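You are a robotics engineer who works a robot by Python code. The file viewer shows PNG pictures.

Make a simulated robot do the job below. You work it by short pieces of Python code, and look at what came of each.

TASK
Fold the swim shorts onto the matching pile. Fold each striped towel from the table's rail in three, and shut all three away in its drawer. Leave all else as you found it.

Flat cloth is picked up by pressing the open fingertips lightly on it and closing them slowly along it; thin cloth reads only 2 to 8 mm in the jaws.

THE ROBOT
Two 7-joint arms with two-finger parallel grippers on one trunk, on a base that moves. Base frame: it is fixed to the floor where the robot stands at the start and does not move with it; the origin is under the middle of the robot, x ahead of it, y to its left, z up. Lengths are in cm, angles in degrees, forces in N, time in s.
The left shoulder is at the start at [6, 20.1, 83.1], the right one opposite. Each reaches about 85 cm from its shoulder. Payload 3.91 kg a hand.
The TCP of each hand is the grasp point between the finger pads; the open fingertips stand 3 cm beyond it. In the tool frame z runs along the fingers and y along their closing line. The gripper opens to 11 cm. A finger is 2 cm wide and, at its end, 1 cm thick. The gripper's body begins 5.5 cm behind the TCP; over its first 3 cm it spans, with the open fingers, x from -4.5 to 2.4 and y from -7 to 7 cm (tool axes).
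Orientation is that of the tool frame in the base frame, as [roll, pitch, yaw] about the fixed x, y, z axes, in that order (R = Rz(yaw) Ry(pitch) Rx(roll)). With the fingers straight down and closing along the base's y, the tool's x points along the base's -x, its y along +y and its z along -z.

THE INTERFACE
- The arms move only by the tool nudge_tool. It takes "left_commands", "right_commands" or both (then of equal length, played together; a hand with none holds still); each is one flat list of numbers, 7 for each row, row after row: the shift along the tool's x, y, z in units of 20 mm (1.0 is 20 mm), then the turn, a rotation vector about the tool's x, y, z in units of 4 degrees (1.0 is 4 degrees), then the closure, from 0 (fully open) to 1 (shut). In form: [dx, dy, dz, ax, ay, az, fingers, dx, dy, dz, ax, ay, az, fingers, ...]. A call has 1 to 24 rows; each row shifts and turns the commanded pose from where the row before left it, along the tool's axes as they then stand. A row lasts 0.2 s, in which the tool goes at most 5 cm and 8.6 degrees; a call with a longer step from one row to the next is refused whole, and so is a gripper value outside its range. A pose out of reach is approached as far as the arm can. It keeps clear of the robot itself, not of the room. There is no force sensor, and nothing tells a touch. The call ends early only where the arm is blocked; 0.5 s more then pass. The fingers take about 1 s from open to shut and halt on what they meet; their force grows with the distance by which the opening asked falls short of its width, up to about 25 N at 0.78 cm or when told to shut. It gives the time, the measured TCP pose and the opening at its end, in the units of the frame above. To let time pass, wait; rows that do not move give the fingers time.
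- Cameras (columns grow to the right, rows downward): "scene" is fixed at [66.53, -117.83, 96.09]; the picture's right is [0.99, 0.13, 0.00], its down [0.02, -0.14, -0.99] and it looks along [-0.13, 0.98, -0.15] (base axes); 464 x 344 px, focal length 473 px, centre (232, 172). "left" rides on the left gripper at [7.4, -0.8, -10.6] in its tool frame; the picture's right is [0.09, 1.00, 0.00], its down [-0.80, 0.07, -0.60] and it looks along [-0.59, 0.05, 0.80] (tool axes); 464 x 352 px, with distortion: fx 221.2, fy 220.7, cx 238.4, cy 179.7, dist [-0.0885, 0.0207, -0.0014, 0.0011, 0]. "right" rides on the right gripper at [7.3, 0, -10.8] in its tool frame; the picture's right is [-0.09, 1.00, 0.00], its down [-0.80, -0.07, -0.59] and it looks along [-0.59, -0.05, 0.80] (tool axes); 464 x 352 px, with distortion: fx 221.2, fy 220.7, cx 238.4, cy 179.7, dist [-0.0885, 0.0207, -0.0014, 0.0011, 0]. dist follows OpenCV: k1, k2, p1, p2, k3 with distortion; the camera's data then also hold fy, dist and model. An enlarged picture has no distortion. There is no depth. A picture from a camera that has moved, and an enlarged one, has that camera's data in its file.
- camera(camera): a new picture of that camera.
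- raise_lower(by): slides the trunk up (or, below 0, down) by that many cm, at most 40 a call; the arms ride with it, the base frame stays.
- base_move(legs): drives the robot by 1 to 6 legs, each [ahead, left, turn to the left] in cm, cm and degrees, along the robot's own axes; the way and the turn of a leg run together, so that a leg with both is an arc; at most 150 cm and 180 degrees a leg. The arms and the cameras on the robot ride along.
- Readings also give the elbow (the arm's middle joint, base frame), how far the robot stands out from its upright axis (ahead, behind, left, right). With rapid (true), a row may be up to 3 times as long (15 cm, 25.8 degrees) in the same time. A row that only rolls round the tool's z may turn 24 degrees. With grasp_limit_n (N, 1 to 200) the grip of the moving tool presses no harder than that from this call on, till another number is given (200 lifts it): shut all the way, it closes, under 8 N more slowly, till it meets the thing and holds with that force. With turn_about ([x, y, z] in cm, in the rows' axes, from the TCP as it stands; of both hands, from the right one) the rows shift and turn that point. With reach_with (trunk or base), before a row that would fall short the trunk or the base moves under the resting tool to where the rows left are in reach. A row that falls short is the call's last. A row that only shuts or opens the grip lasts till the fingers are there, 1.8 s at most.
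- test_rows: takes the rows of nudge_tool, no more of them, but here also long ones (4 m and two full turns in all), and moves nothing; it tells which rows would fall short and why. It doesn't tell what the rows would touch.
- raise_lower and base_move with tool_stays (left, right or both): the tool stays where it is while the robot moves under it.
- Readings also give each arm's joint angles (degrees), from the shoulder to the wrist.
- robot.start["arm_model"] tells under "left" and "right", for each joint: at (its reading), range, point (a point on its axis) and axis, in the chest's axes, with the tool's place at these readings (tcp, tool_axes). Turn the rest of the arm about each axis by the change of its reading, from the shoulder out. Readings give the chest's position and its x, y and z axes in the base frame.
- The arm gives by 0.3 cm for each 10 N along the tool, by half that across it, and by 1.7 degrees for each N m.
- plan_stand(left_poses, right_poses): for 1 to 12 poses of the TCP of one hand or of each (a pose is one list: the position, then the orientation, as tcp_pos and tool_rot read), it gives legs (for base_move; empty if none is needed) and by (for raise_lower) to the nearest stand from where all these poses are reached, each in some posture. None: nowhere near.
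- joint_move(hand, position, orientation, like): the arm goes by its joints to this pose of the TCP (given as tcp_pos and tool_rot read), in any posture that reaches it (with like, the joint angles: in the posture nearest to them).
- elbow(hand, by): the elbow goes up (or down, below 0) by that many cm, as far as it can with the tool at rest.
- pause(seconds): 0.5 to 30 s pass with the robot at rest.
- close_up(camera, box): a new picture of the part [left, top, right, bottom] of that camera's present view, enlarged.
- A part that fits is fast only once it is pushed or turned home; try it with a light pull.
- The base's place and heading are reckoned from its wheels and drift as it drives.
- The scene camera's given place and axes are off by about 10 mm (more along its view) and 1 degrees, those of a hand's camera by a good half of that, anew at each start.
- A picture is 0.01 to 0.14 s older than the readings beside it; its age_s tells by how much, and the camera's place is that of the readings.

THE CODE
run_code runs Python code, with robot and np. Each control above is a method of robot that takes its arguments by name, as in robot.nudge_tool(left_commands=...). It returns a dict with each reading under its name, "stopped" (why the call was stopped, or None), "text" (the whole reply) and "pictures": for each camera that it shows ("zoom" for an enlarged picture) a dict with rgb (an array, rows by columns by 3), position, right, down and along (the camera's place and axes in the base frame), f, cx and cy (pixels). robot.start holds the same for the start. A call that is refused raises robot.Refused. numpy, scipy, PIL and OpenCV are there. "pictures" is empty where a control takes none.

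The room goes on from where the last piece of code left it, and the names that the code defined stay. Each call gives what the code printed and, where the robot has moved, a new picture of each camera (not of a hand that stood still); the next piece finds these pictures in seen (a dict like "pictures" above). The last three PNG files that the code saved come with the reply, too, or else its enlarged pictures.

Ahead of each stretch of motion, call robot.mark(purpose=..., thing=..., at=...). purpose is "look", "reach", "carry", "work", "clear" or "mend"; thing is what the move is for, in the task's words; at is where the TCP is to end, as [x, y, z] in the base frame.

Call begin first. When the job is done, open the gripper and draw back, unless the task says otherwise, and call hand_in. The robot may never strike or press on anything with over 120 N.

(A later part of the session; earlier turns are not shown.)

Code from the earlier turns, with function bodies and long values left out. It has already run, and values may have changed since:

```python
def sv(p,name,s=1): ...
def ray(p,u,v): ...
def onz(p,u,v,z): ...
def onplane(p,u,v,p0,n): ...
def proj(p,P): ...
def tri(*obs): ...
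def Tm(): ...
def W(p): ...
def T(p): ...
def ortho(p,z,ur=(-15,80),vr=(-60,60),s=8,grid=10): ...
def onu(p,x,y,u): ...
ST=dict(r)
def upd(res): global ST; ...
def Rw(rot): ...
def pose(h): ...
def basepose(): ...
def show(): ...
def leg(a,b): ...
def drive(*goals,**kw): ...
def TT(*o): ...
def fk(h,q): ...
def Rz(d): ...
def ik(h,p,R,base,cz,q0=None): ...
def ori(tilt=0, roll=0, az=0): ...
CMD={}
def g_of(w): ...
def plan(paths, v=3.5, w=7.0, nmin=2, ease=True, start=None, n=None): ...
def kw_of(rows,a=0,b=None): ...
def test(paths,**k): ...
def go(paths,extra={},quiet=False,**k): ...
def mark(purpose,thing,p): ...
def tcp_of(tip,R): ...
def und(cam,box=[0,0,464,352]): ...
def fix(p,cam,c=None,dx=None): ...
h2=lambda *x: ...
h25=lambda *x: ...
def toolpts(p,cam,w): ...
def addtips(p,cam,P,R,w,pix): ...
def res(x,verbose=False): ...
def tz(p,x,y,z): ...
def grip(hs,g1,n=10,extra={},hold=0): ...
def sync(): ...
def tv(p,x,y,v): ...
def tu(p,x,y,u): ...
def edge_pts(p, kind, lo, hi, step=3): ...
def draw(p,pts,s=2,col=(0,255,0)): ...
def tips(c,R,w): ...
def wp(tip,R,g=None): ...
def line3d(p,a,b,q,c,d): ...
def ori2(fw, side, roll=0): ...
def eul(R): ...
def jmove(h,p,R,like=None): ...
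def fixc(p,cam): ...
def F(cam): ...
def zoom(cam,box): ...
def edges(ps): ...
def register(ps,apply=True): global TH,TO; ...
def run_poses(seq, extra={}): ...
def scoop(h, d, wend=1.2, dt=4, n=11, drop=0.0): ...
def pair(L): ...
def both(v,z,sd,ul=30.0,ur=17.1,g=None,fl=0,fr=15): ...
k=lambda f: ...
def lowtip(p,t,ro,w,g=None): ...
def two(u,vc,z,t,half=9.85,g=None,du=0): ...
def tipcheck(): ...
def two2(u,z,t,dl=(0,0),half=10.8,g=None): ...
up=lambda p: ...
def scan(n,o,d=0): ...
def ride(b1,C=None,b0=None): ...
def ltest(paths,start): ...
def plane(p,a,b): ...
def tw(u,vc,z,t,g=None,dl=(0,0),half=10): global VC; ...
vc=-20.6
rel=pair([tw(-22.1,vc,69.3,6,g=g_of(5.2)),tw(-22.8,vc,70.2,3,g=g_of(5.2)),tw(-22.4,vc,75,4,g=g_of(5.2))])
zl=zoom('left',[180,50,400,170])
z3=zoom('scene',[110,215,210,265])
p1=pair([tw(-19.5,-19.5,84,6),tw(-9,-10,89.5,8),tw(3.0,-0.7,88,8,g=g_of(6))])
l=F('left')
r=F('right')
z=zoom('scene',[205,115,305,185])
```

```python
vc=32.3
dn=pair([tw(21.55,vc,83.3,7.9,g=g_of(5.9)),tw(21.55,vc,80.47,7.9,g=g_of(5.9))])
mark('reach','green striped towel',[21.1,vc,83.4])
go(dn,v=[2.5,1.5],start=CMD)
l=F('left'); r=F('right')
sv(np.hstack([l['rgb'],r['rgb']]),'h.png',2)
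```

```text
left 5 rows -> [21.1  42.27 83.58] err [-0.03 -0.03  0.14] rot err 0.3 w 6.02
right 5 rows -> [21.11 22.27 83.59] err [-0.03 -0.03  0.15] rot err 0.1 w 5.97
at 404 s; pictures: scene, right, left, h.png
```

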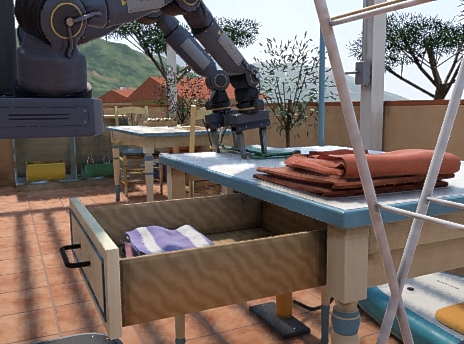

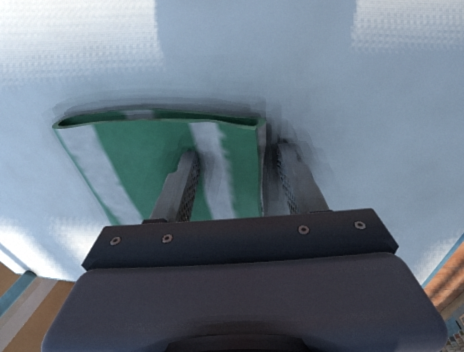

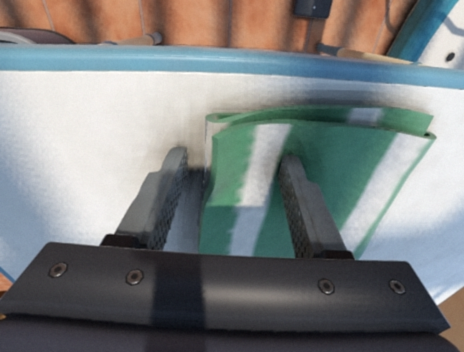

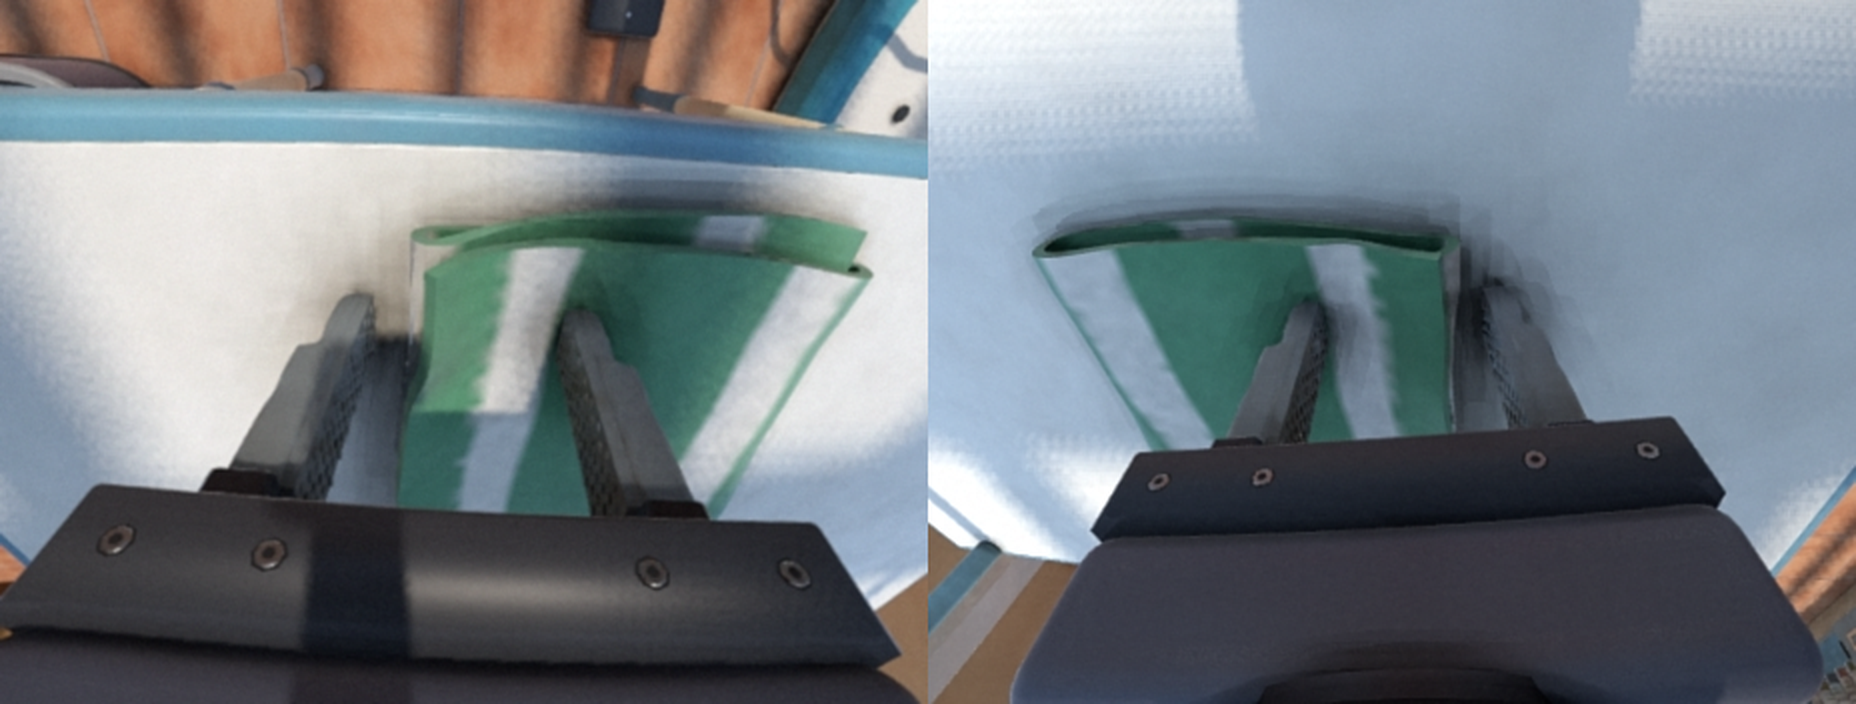

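```python
mark('work','green striped towel',[22.7,vc,83.3])
run_poses({h:scoop(h,[1,0,0],wend=1.8,dt=9,n=10,drop=-0.18) for h in ['left','right']})
l=F('left'); r=F('right')
sv(np.hstack([l['rgb'],r['rgb']]),'h0.png',2)
if min(ST['left_gripper_width'],ST['right_gripper_width'])>0.75:
    mark('carry','green striped towel',[22.6,vc,90.5])
    go(pair([tw(23.3,vc,87.5,14)]),v=1.8,start=CMD)
    l=F('left'); r=F('right')
    sv(np.hstack([l['rgb'],r['rgb']]),'h.png',2)
z=zoom('scene',[205,110,305,180]); sv(z['rgb'],'z.png',2)
```

```text
left [22.71 42.14 83.69] err [-0.   -0.16  0.31] w 0.95 None
right [22.7  22.42 83.69] err [-0.02  0.12  0.31] w 1.38 None
left 5 rows -> [22.54 42.25 90.42] err [-0.04 -0.05  0.01] rot err 0.4 w 0.92
right 5 rows -> [22.49 22.33 90.43] err [-0.08  0.03  0.02] rot err 0.3 w 1.32
at 410 s; pictures: scene, right, left, h0.png, h.png, z.png
```

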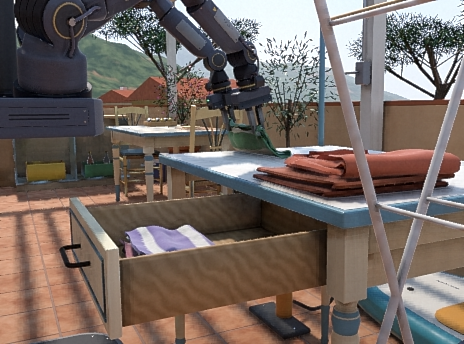

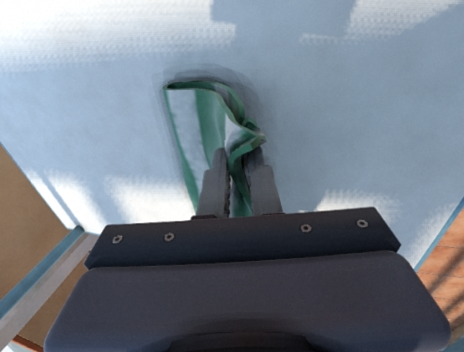

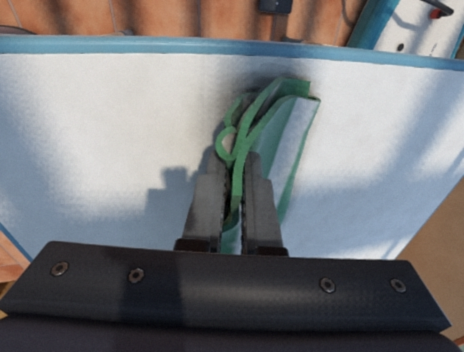

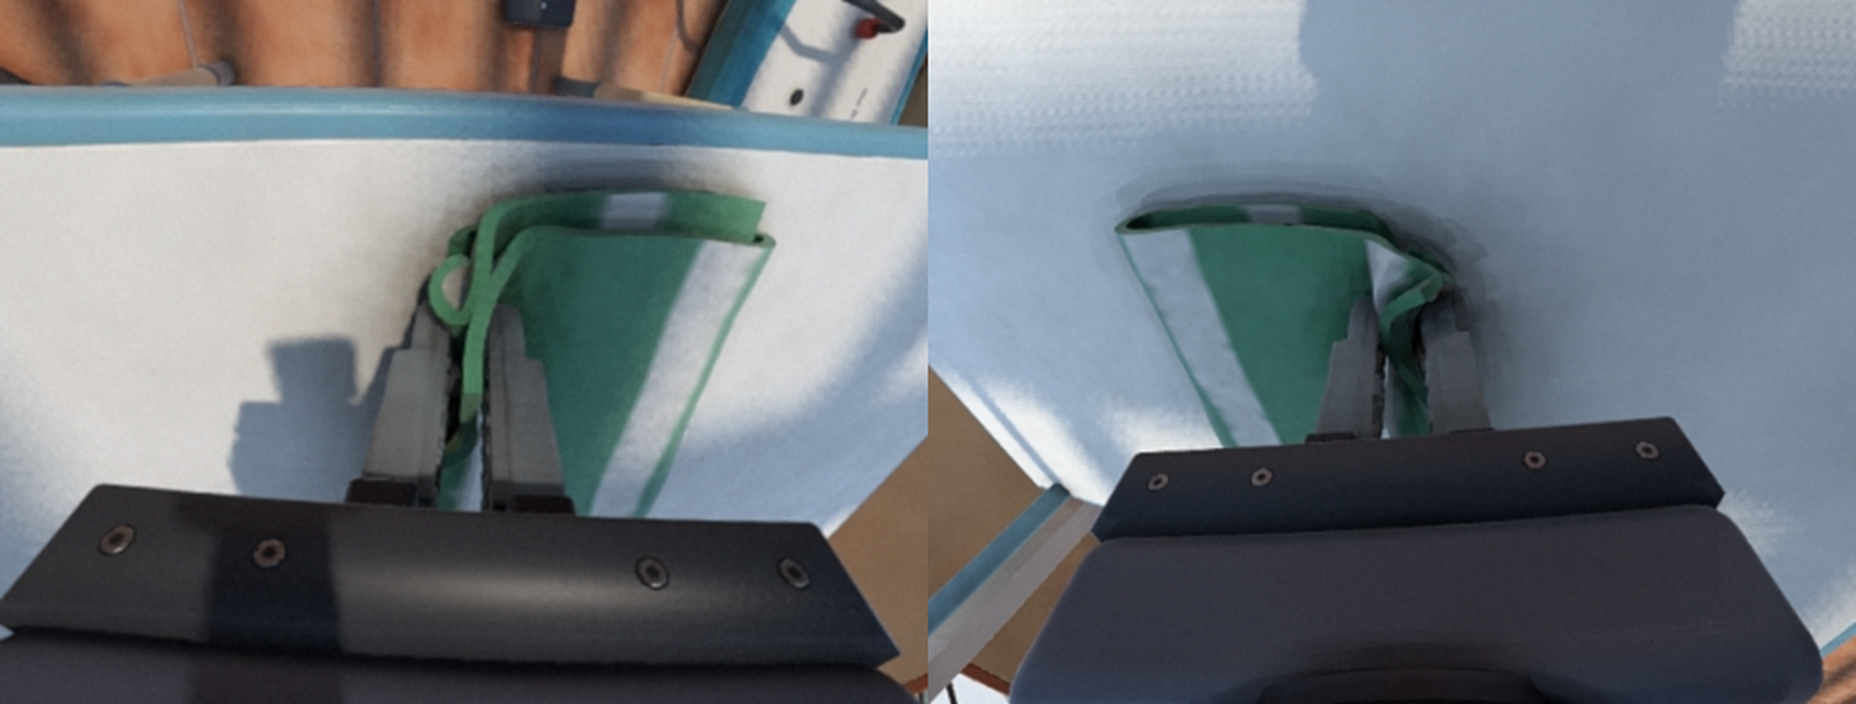

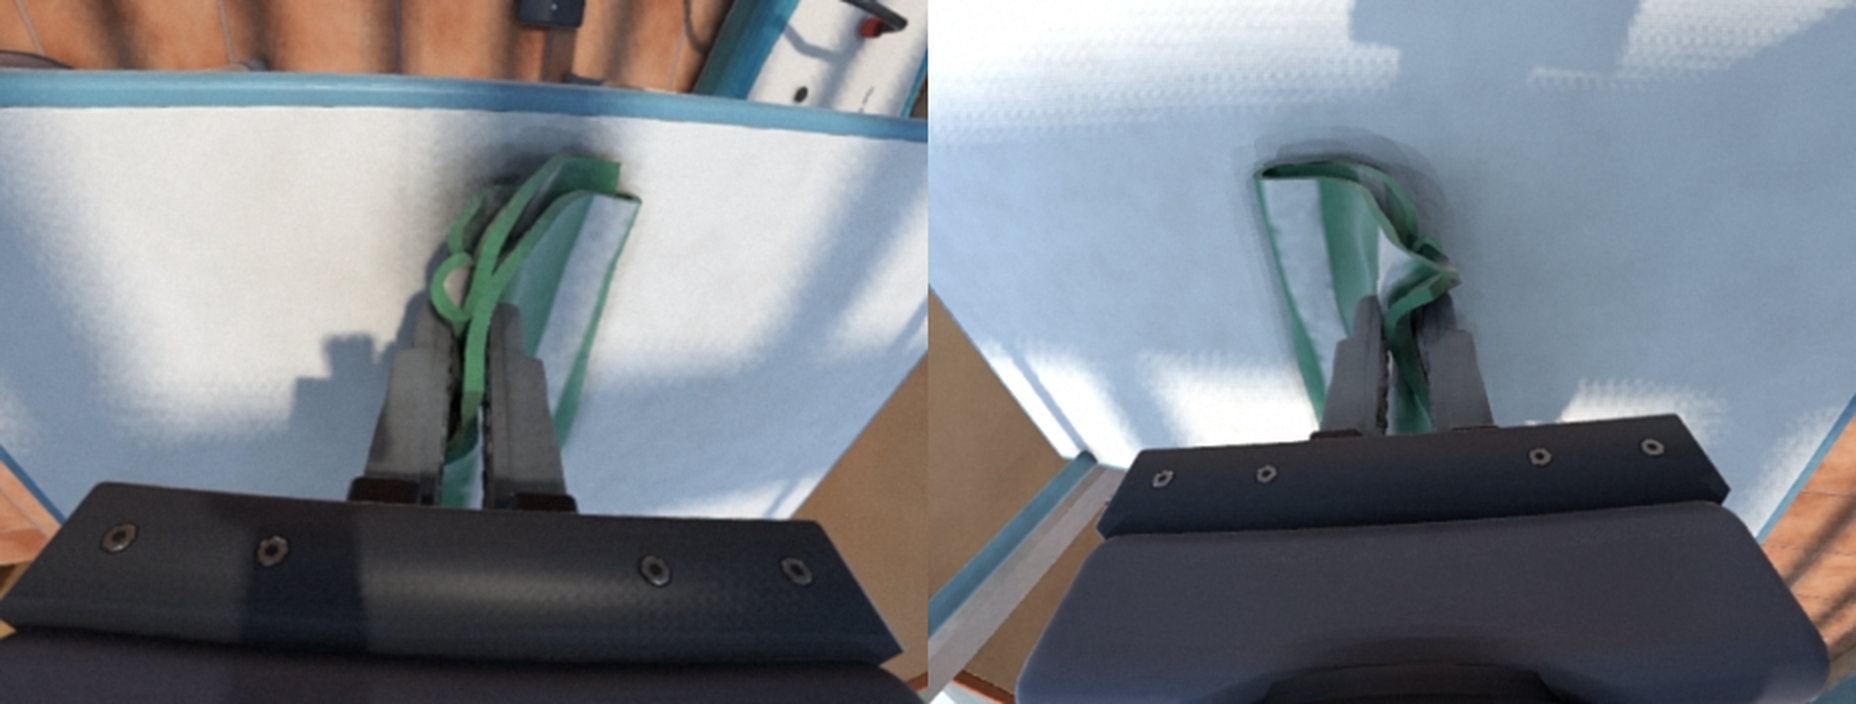

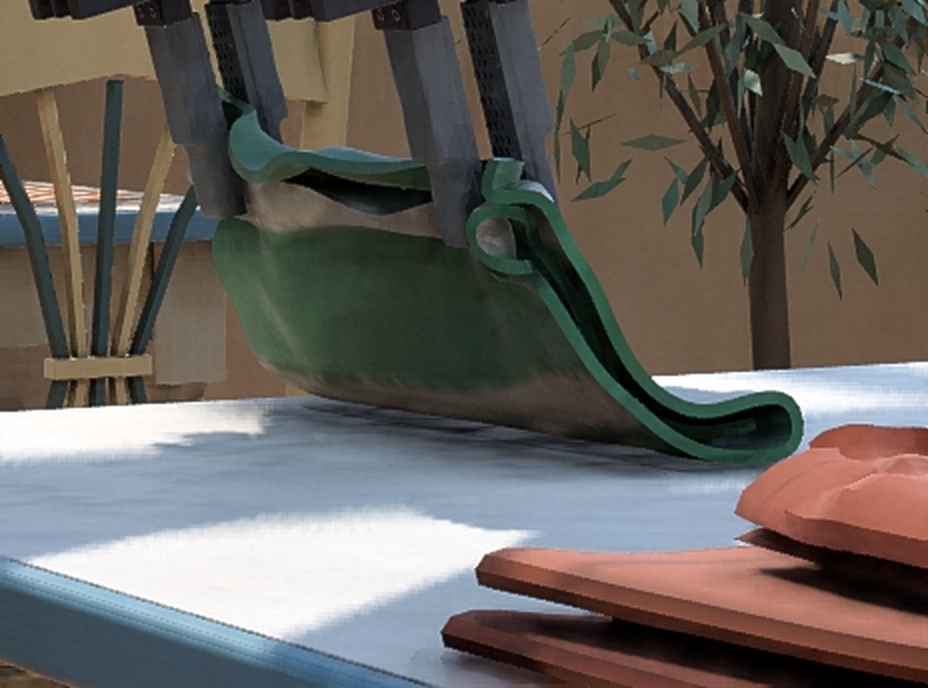

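```python
up1=pair([tw(22,32.3,96,10),tw(18.5,29,100.3,9),tw(11.3,12.8,101,9)])
test(up1,v=[2.2,2.6,3.2],start=CMD)
mark('carry','green striped towel',[-7.8,-20.3,104])
go(up1,v=[2.2,2.6,3.2],start=CMD)
if ST['left_gripper_width']>0.65 and ST['right_gripper_width']>0.65:
    drive([-60.6,-11.2,0.15]); sync(); show()
l=F('left'); r=F('right'); print(register([l,r],apply=False))
sv(np.hstack([l['rgb'],r['rgb']]),'h.png',2)
z=zoom('scene',[60,50,360,280]); sv(z['rgb'],'z.png',2)
sv(np.hstack([ortho(l,68.7,(-40,10),(-50,10),11,5),ortho(r,68.7,(-40,10),(-50,10),11,5)]),'o.png',1)
```

```text
every row is in reach
left 13 rows -> [ 10.83  22.59 103.94] err [-0.   -0.21 -0.02] rot err 0.2 w 0.92
right 13 rows -> [ 10.76   2.63 103.92] err [-0.07 -0.17 -0.04] rot err 0.2 w 1.32
legs [[-19.33, -32.8, -0.12]]
t 415.8 stopped None base [-60.77 -10.54  -0.43] chest z 114.28
left [ -8.47 -10.27 103.99] z [ 0.16 -0.   -0.99] x [ 0.01  1.   -0.  ] w 0.92 q [-38.8, 47.8, -18.6, 84.8, -11.0, 49.5, -58.4] elb [-35.2   2.5 141. ]
right [ -8.63 -30.2  103.95] z [ 0.16 -0.   -0.99] x [-0.01 -1.    0.  ] w 1.32 q [-21.6, 34.7, -22.2, 95.1, -11.5, 44.5, -80.0] elb [-36.96 -33.76 142.8 ]
front 11 range -21.0 -1.0 slope -0.07 mean 0.75 rms 0.01
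front 10 range -41.0 -21.0 slope -0.39 mean 1.01 rms 0.02
shift [0.67 0.01 0.57]
None
at 418 s; pictures: scene, right, left, h.png, z.png, o.png
```

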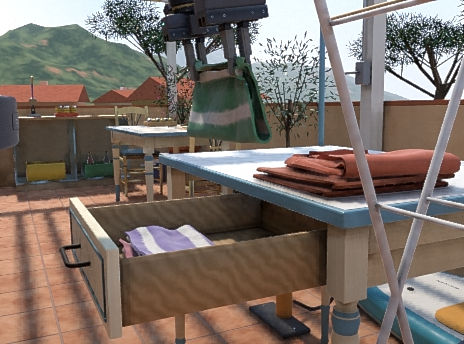

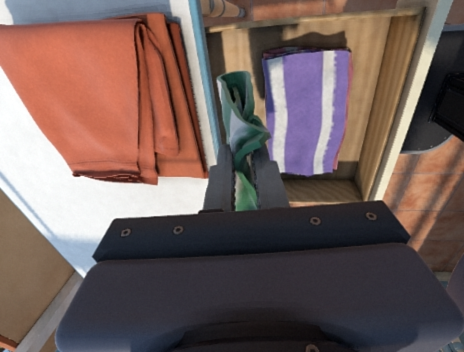

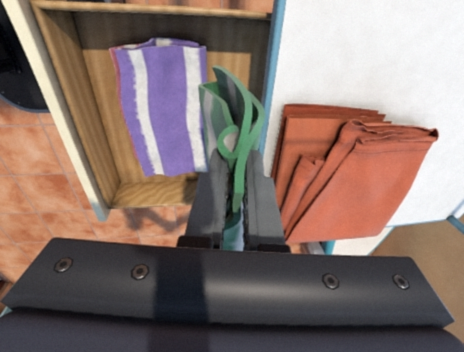

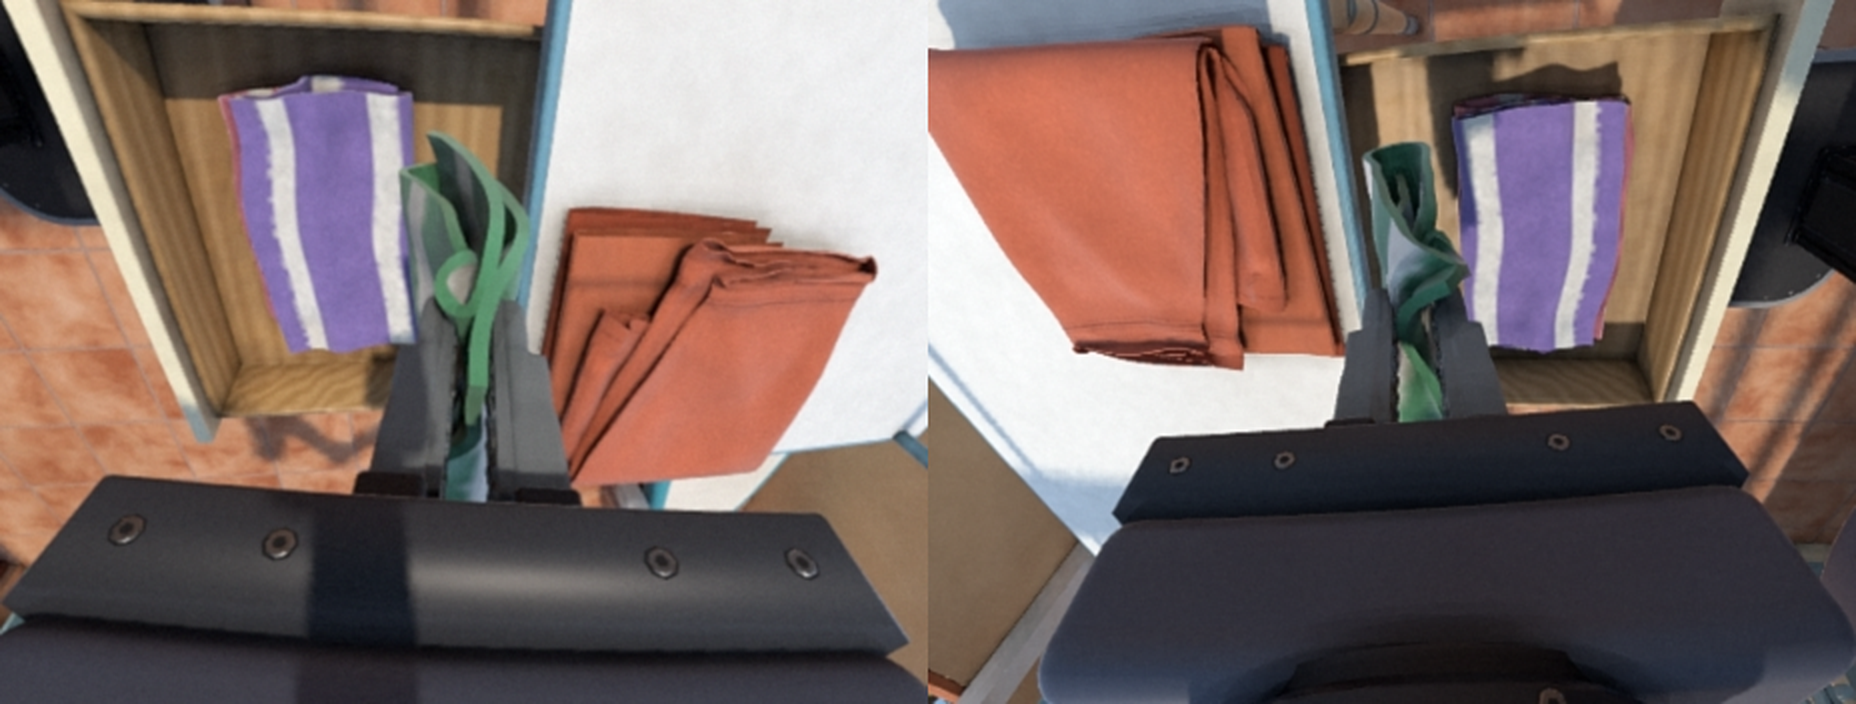

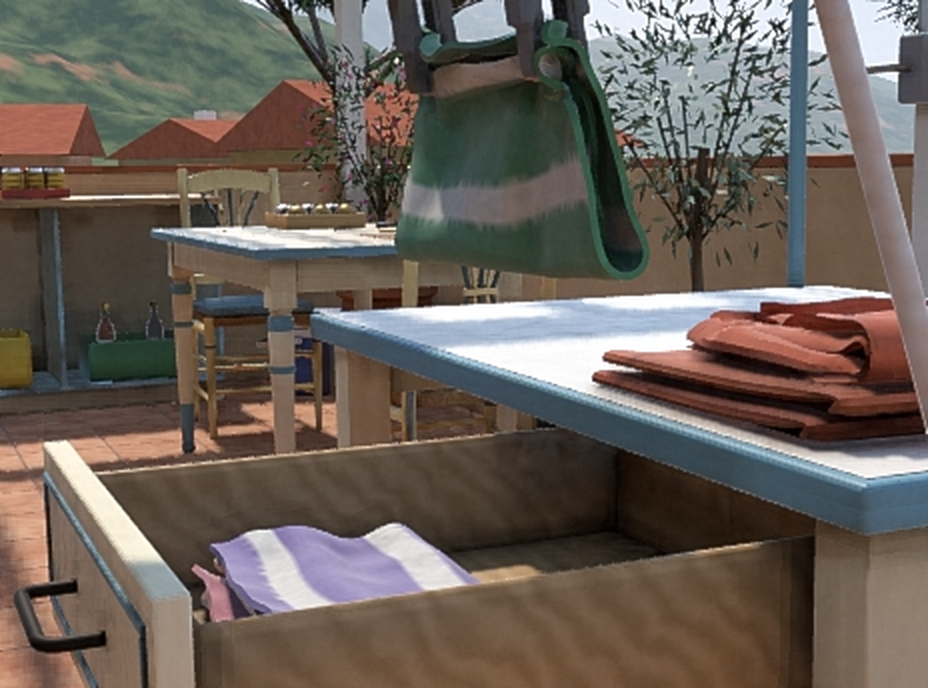

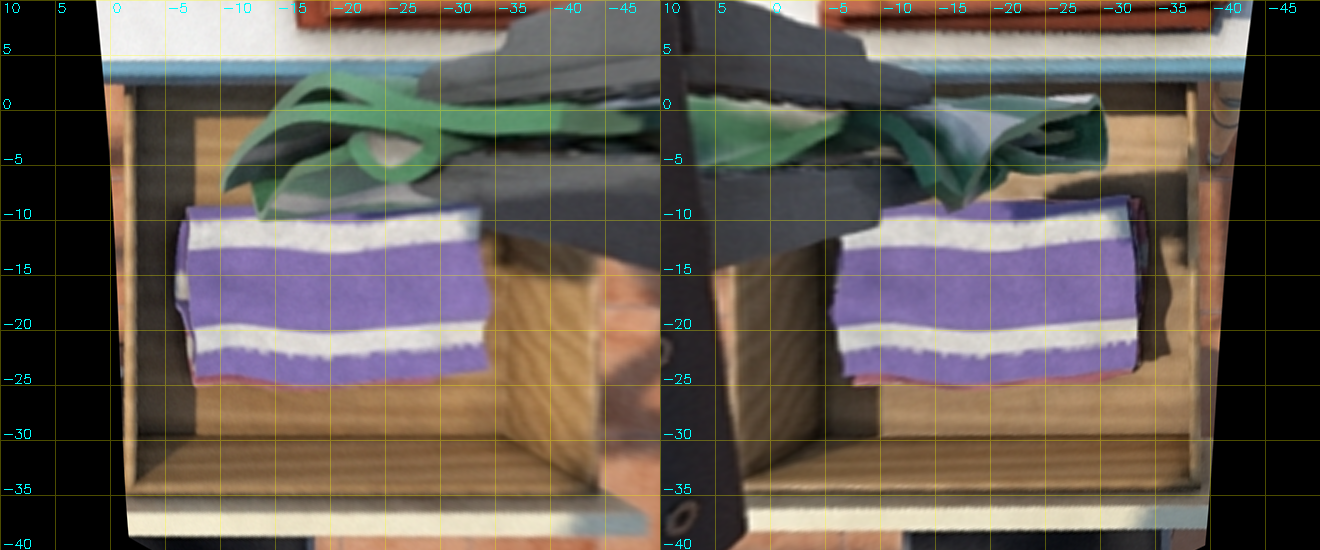

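```python
print('B right',TT((z,626/2,278/2),(r,(1400-928)/2,146/2)))
print('B left',TT((z,400/2,254/2),(l,404/2,170/2)))
print('far-left top',TT((l,411/2,94/2),(z,400/2,523/2)), 'far-right',TT((l,414/2,340/2),(r,(1455-928)/2,118/2)))
print('near-left top',TT((l,231/2,99/2),(r,(1592-928)/2,342/2)), 'near-right',TT((l,292/2,350/2),(r,(1626-928)/2,102/2)))
```

```text
B right (array([ -6.14, -33.8 ,  89.02]), [0.09, 0.09])
B left (array([-10.05,  -8.51,  88.84]), [0.28, 0.28])
far-left top (array([-9.39, -6.86, 68.89]), [0.64, 0.64]) far-right (array([ -8.52, -32.62,  69.7 ]), [0.37, 0.37])
near-left top (array([-23.74,  -7.68,  69.75]), [0.08, 0.08]) near-right (array([-23.  , -33.22,  69.97]), [0.12, 0.12])
at 418 s; pictures: none, as the robot has not moved
```

```python
vc=-19.7
dr=pair([tw(-8.4,vc,87,9,dl=(2.8,0)),tw(-9.5,vc,82,11,dl=(3.0,0)),tw(-12.3,vc,79.5,14,dl=(2.2,0)),tw(-16.5,vc,75.7,18,dl=(0.7,0)),tw(-19.1,vc,72.5,20),tw(-20.0,vc,70.6,20)])
test(dr,v=[3.5,2.6,2.2,2.2,2,1.6],start=CMD)
mark('carry','green striped towel',[-21,vc,73.4])
go(dr,v=[3.5,2.6,2.2,2.2,2,1.6],start=CMD)
l=F('left'); r=F('right')
sv(np.hstack([l['rgb'],r['rgb']]),'h.png',2)
z=zoom('scene',[80,190,260,300]); sv(z['rgb'],'z.png',2)
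```

```text
every row is in reach
left 16 rows -> [-21.05  -9.68  73.45] err [-0.03  0.02  0.03] rot err 0.3 w 0.89
right 16 rows -> [-20.98 -29.64  73.41] err [ 0.04  0.06 -0.01] rot err 0.2 w 1.27
at 421 s; pictures: scene, right, left, h.png, z.png
```

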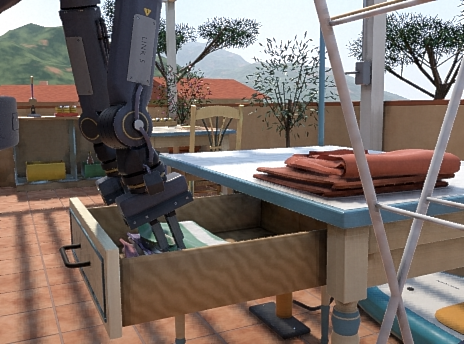

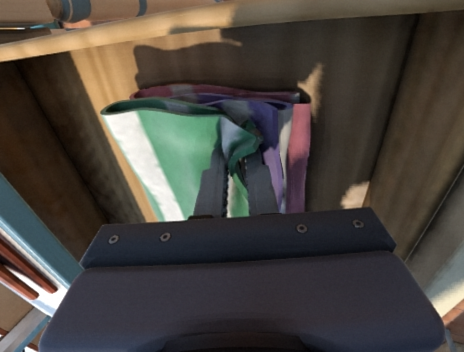

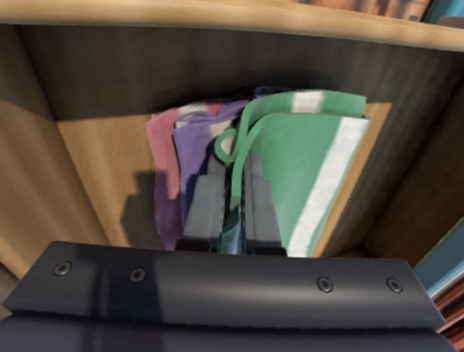

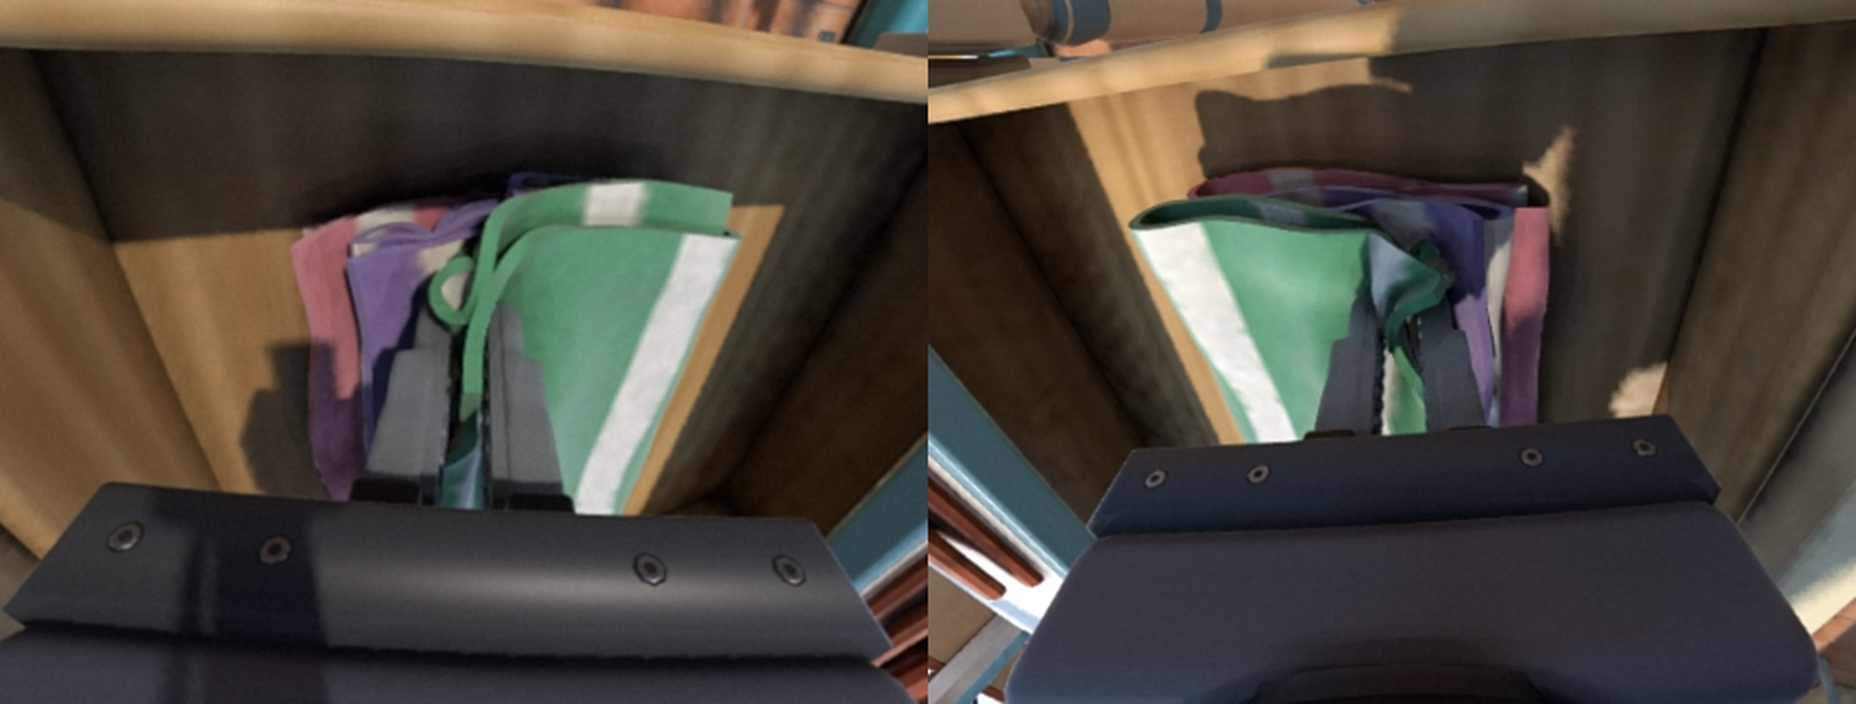

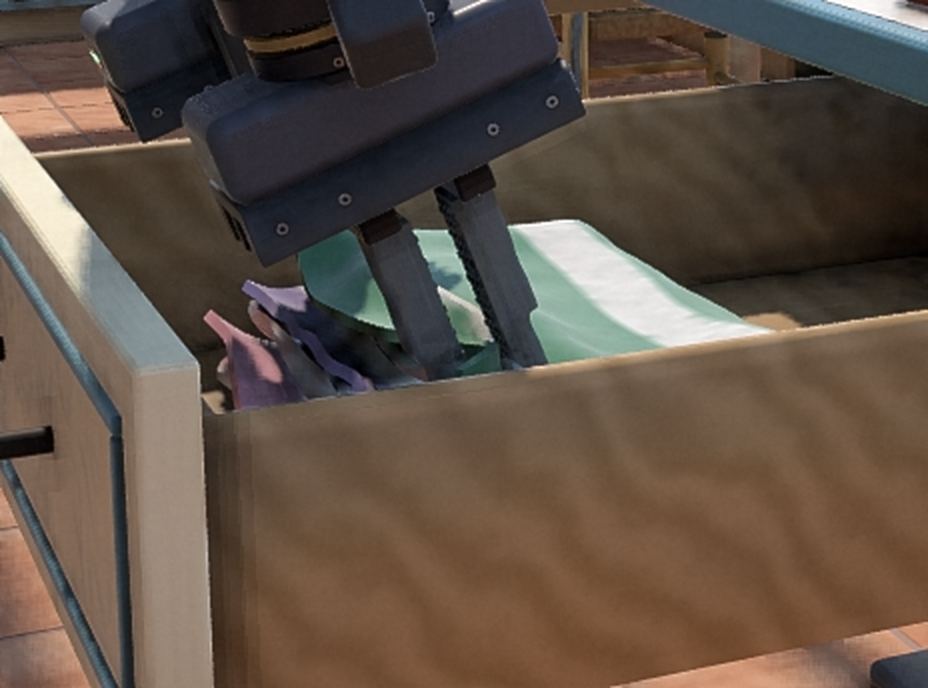

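```python
mark('clear','green striped towel',[-22.6,vc,80])
rel=pair([tw(-22.2,vc,70.9,6,g=g_of(5.2)),tw(-22.9,vc,71.8,3,g=g_of(5.2)),tw(-22.6,vc,78,4,g=g_of(5.2))])
go(rel,v=[0.7,1.2,2.2],w=4,start=CMD)
l=F('left'); r=F('right')
sv(np.hstack([l['rgb'],r['rgb']]),'h.png',2)
sv(np.hstack([ortho(l,70.3,(-35,5),(-42,2),14,5),ortho(r,70.3,(-35,5),(-42,2),14,5)]),'o0.png',1)
z=zoom('scene',[100,200,240,280]); sv(z['rgb'],'z.png',2)
```

```text
left 9 rows -> [-22.77  -9.51  80.92] err [ 0.04  0.19 -0.07] rot err 0.2 w 5.24
right 9 rows -> [-22.78 -29.56  80.92] err [ 0.03  0.14 -0.07] rot err 0.3 w 5.21
at 424 s; pictures: scene, right, left, h.png, o0.png, z.png
```

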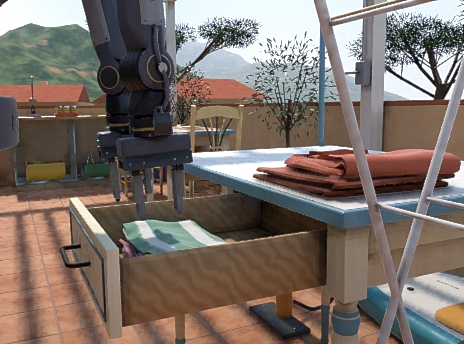

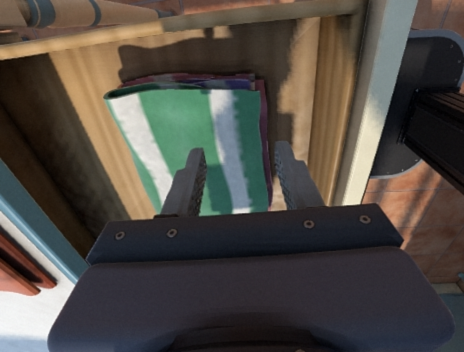

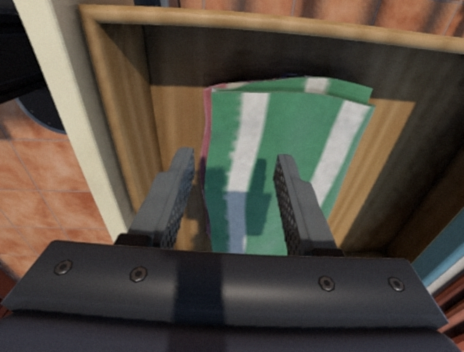

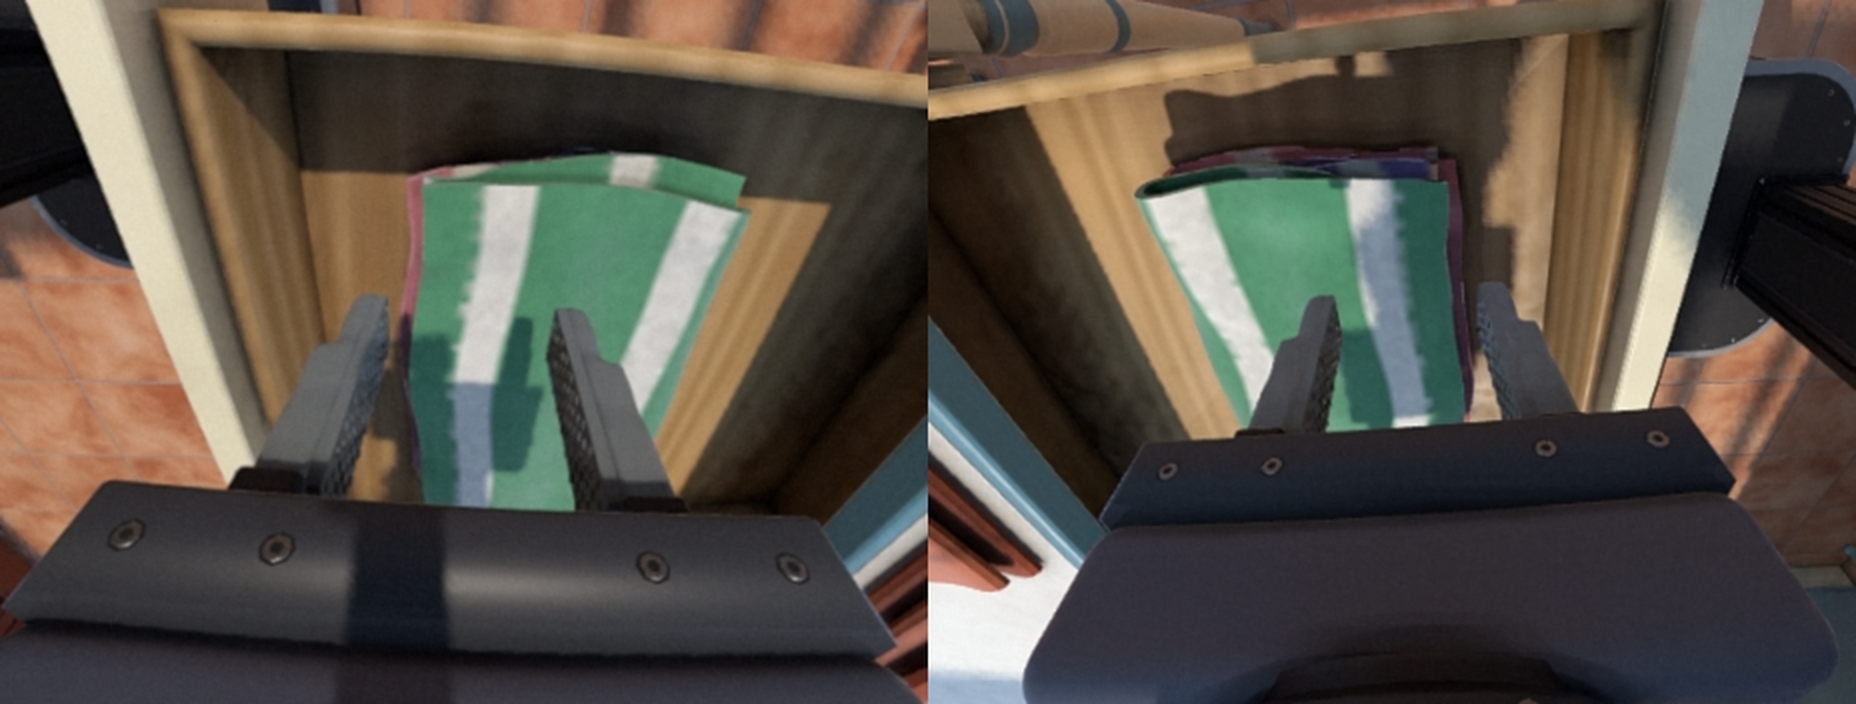

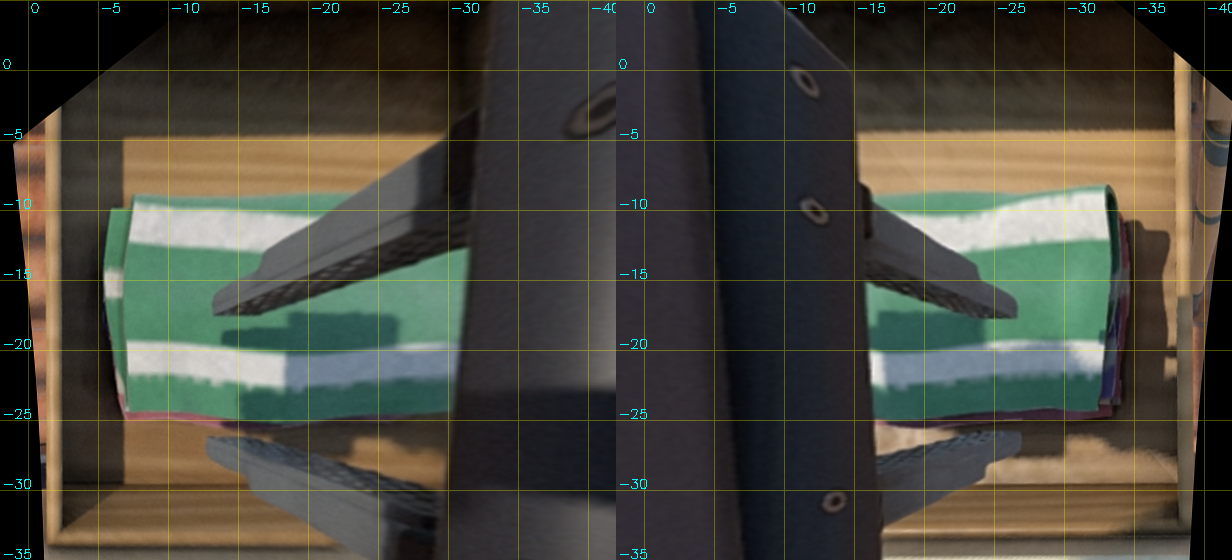

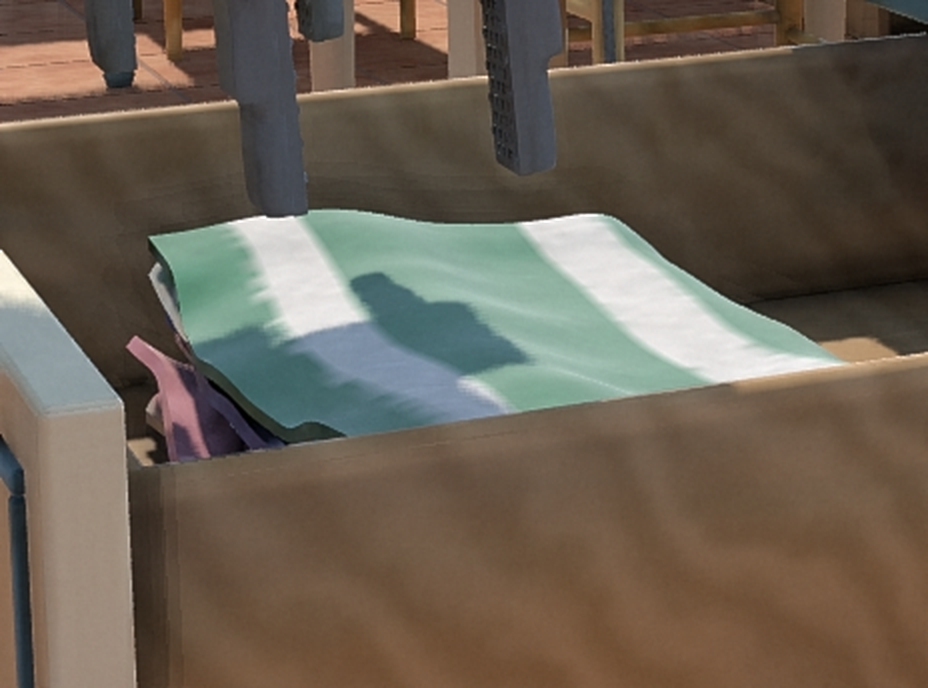

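```python
print('top',TT((l,424/2,180/2),(z,149/2,237/2)),TT((l,749/2,212/2),(z,608/2,215/2)),TT((l,545/2,186/2),(z,335/2,210/2)))
sv(np.hstack([ortho(l,0,(-150,-20),(-90,50),4,10),ortho(r,0,(-150,-20),(-90,50),4,10)]),'o.png',1)
print('panel', tz(l,25/2,0/2+5,76.3), tz(l,130/2,260/2,76.3), tz(r,(1745-928)/2,60/2,76.3), tz(r,(1665-928)/2,360/2,76.3))
```

```text
top (array([-24.4,  -6.9,  70.8]), [0.13, 0.13]) (array([-9.26, -7.45, 70.16]), [0.34, 0.34]) (array([-18.88,  -6.93,  70.95]), [0.28, 0.28])
panel [-33.9   -1.67  76.3 ] [-33.82  -8.3   76.3 ] [-33.47 -37.05  76.3 ] [-33.71 -25.61  76.3 ]
at 424 s; pictures: o.png
```

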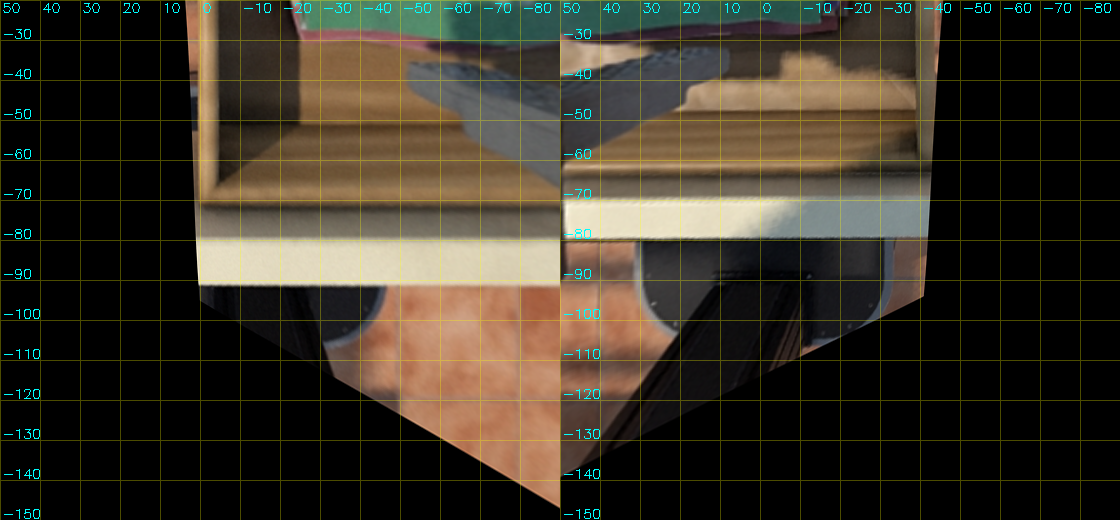

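```python
pA={'left':[wp([-20,-6,86],ori(8,-90),g_of(8)),wp([-15,8,98],ori(12,-90),0.0)],
    'right':[wp([-22.3,-27,80.5],ori(8,90),g_of(3)),wp([-22.0,-20.3,81],ori(12,90),g_of(0.3))]}
test(pA,v=3.5,start=CMD)
b=basepose(); b1=(b[0]-14.3,b[1],b[2])
C2=ride(b1,{h:pA[h][-1][:2] for h in pA}); print(C2['right'][0])
push={'right':[wp([-35.6,-20.3,73.2],ori(13,90)),wp([-33,-20.3,72.8],ori(16,90)),wp([-19,-20.3,72.8],ori(33,90)),wp([-5,-20.3,72.8],ori(50,90)),wp([0.2,-20.3,72.8],ori(54,90))]}
ltest({'right':push['right']+[wp([-8,-21,77],ori(48,90)),wp([-24,-24,92],ori(20,90))]},C2)
```

```text
every row is in reach
[-36.92 -20.3   83.93]
every row is in reach
at 424 s; pictures: scene
```

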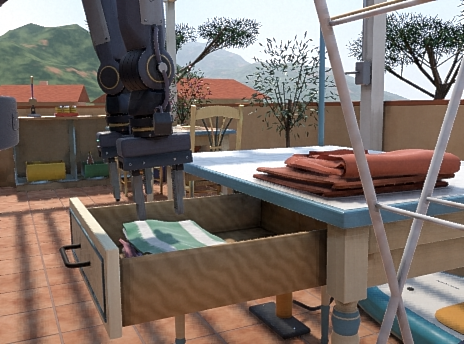

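```python
mark('reach','drawer',[-36.3,-20.3,76.1])
go(pA,v=3.5,start=CMD)
drive(list(b1)); sync(); show()
l=F('left'); r=F('right')
sv(np.hstack([l['rgb'],r['rgb']]),'h.png',2)
sv(np.hstack([ortho(l,76.3,(-45,10),(-50,10),11,5),ortho(r,76.3,(-45,10),(-50,10),11,5)]),'o.png',1)
z=zoom('scene',[20,140,260,330]); sv(z['rgb'],'z.png',2)
```

```text
left 10 rows -> [-15.65   8.14 100.9 ] err [-0.03  0.14 -0.03] rot err 0.1 w 10.77
right 10 rows -> [-22.6  -20.09  83.85] err [ 0.02  0.21 -0.08] rot err 0.2 w 0.46
legs [[-14.3, -0.08, 0.0]]
t 429.0 stopped None base [-74.79 -10.79  -0.03] chest z 114.26
left [-29.69   8.36 100.91] z [ 0.21  0.   -0.98] x [-0.01  1.    0.  ] w 10.77 q [-24.8, 28.5, -23.5, 114.4, -20.0, 29.8, -70.3] elb [-54.07  13.31 144.5 ]
right [-36.46 -19.89  83.92] z [ 0.21 -0.   -0.98] x [ 0. -1.  0.] w 0.46 q [-37.6, 63.1, -26.3, 122.1, -1.6, -5.2, -65.1] elb [-44.79 -18.71 135.  ]
at 429 s; pictures: scene, right, left, h.png, o.png, z.png
```

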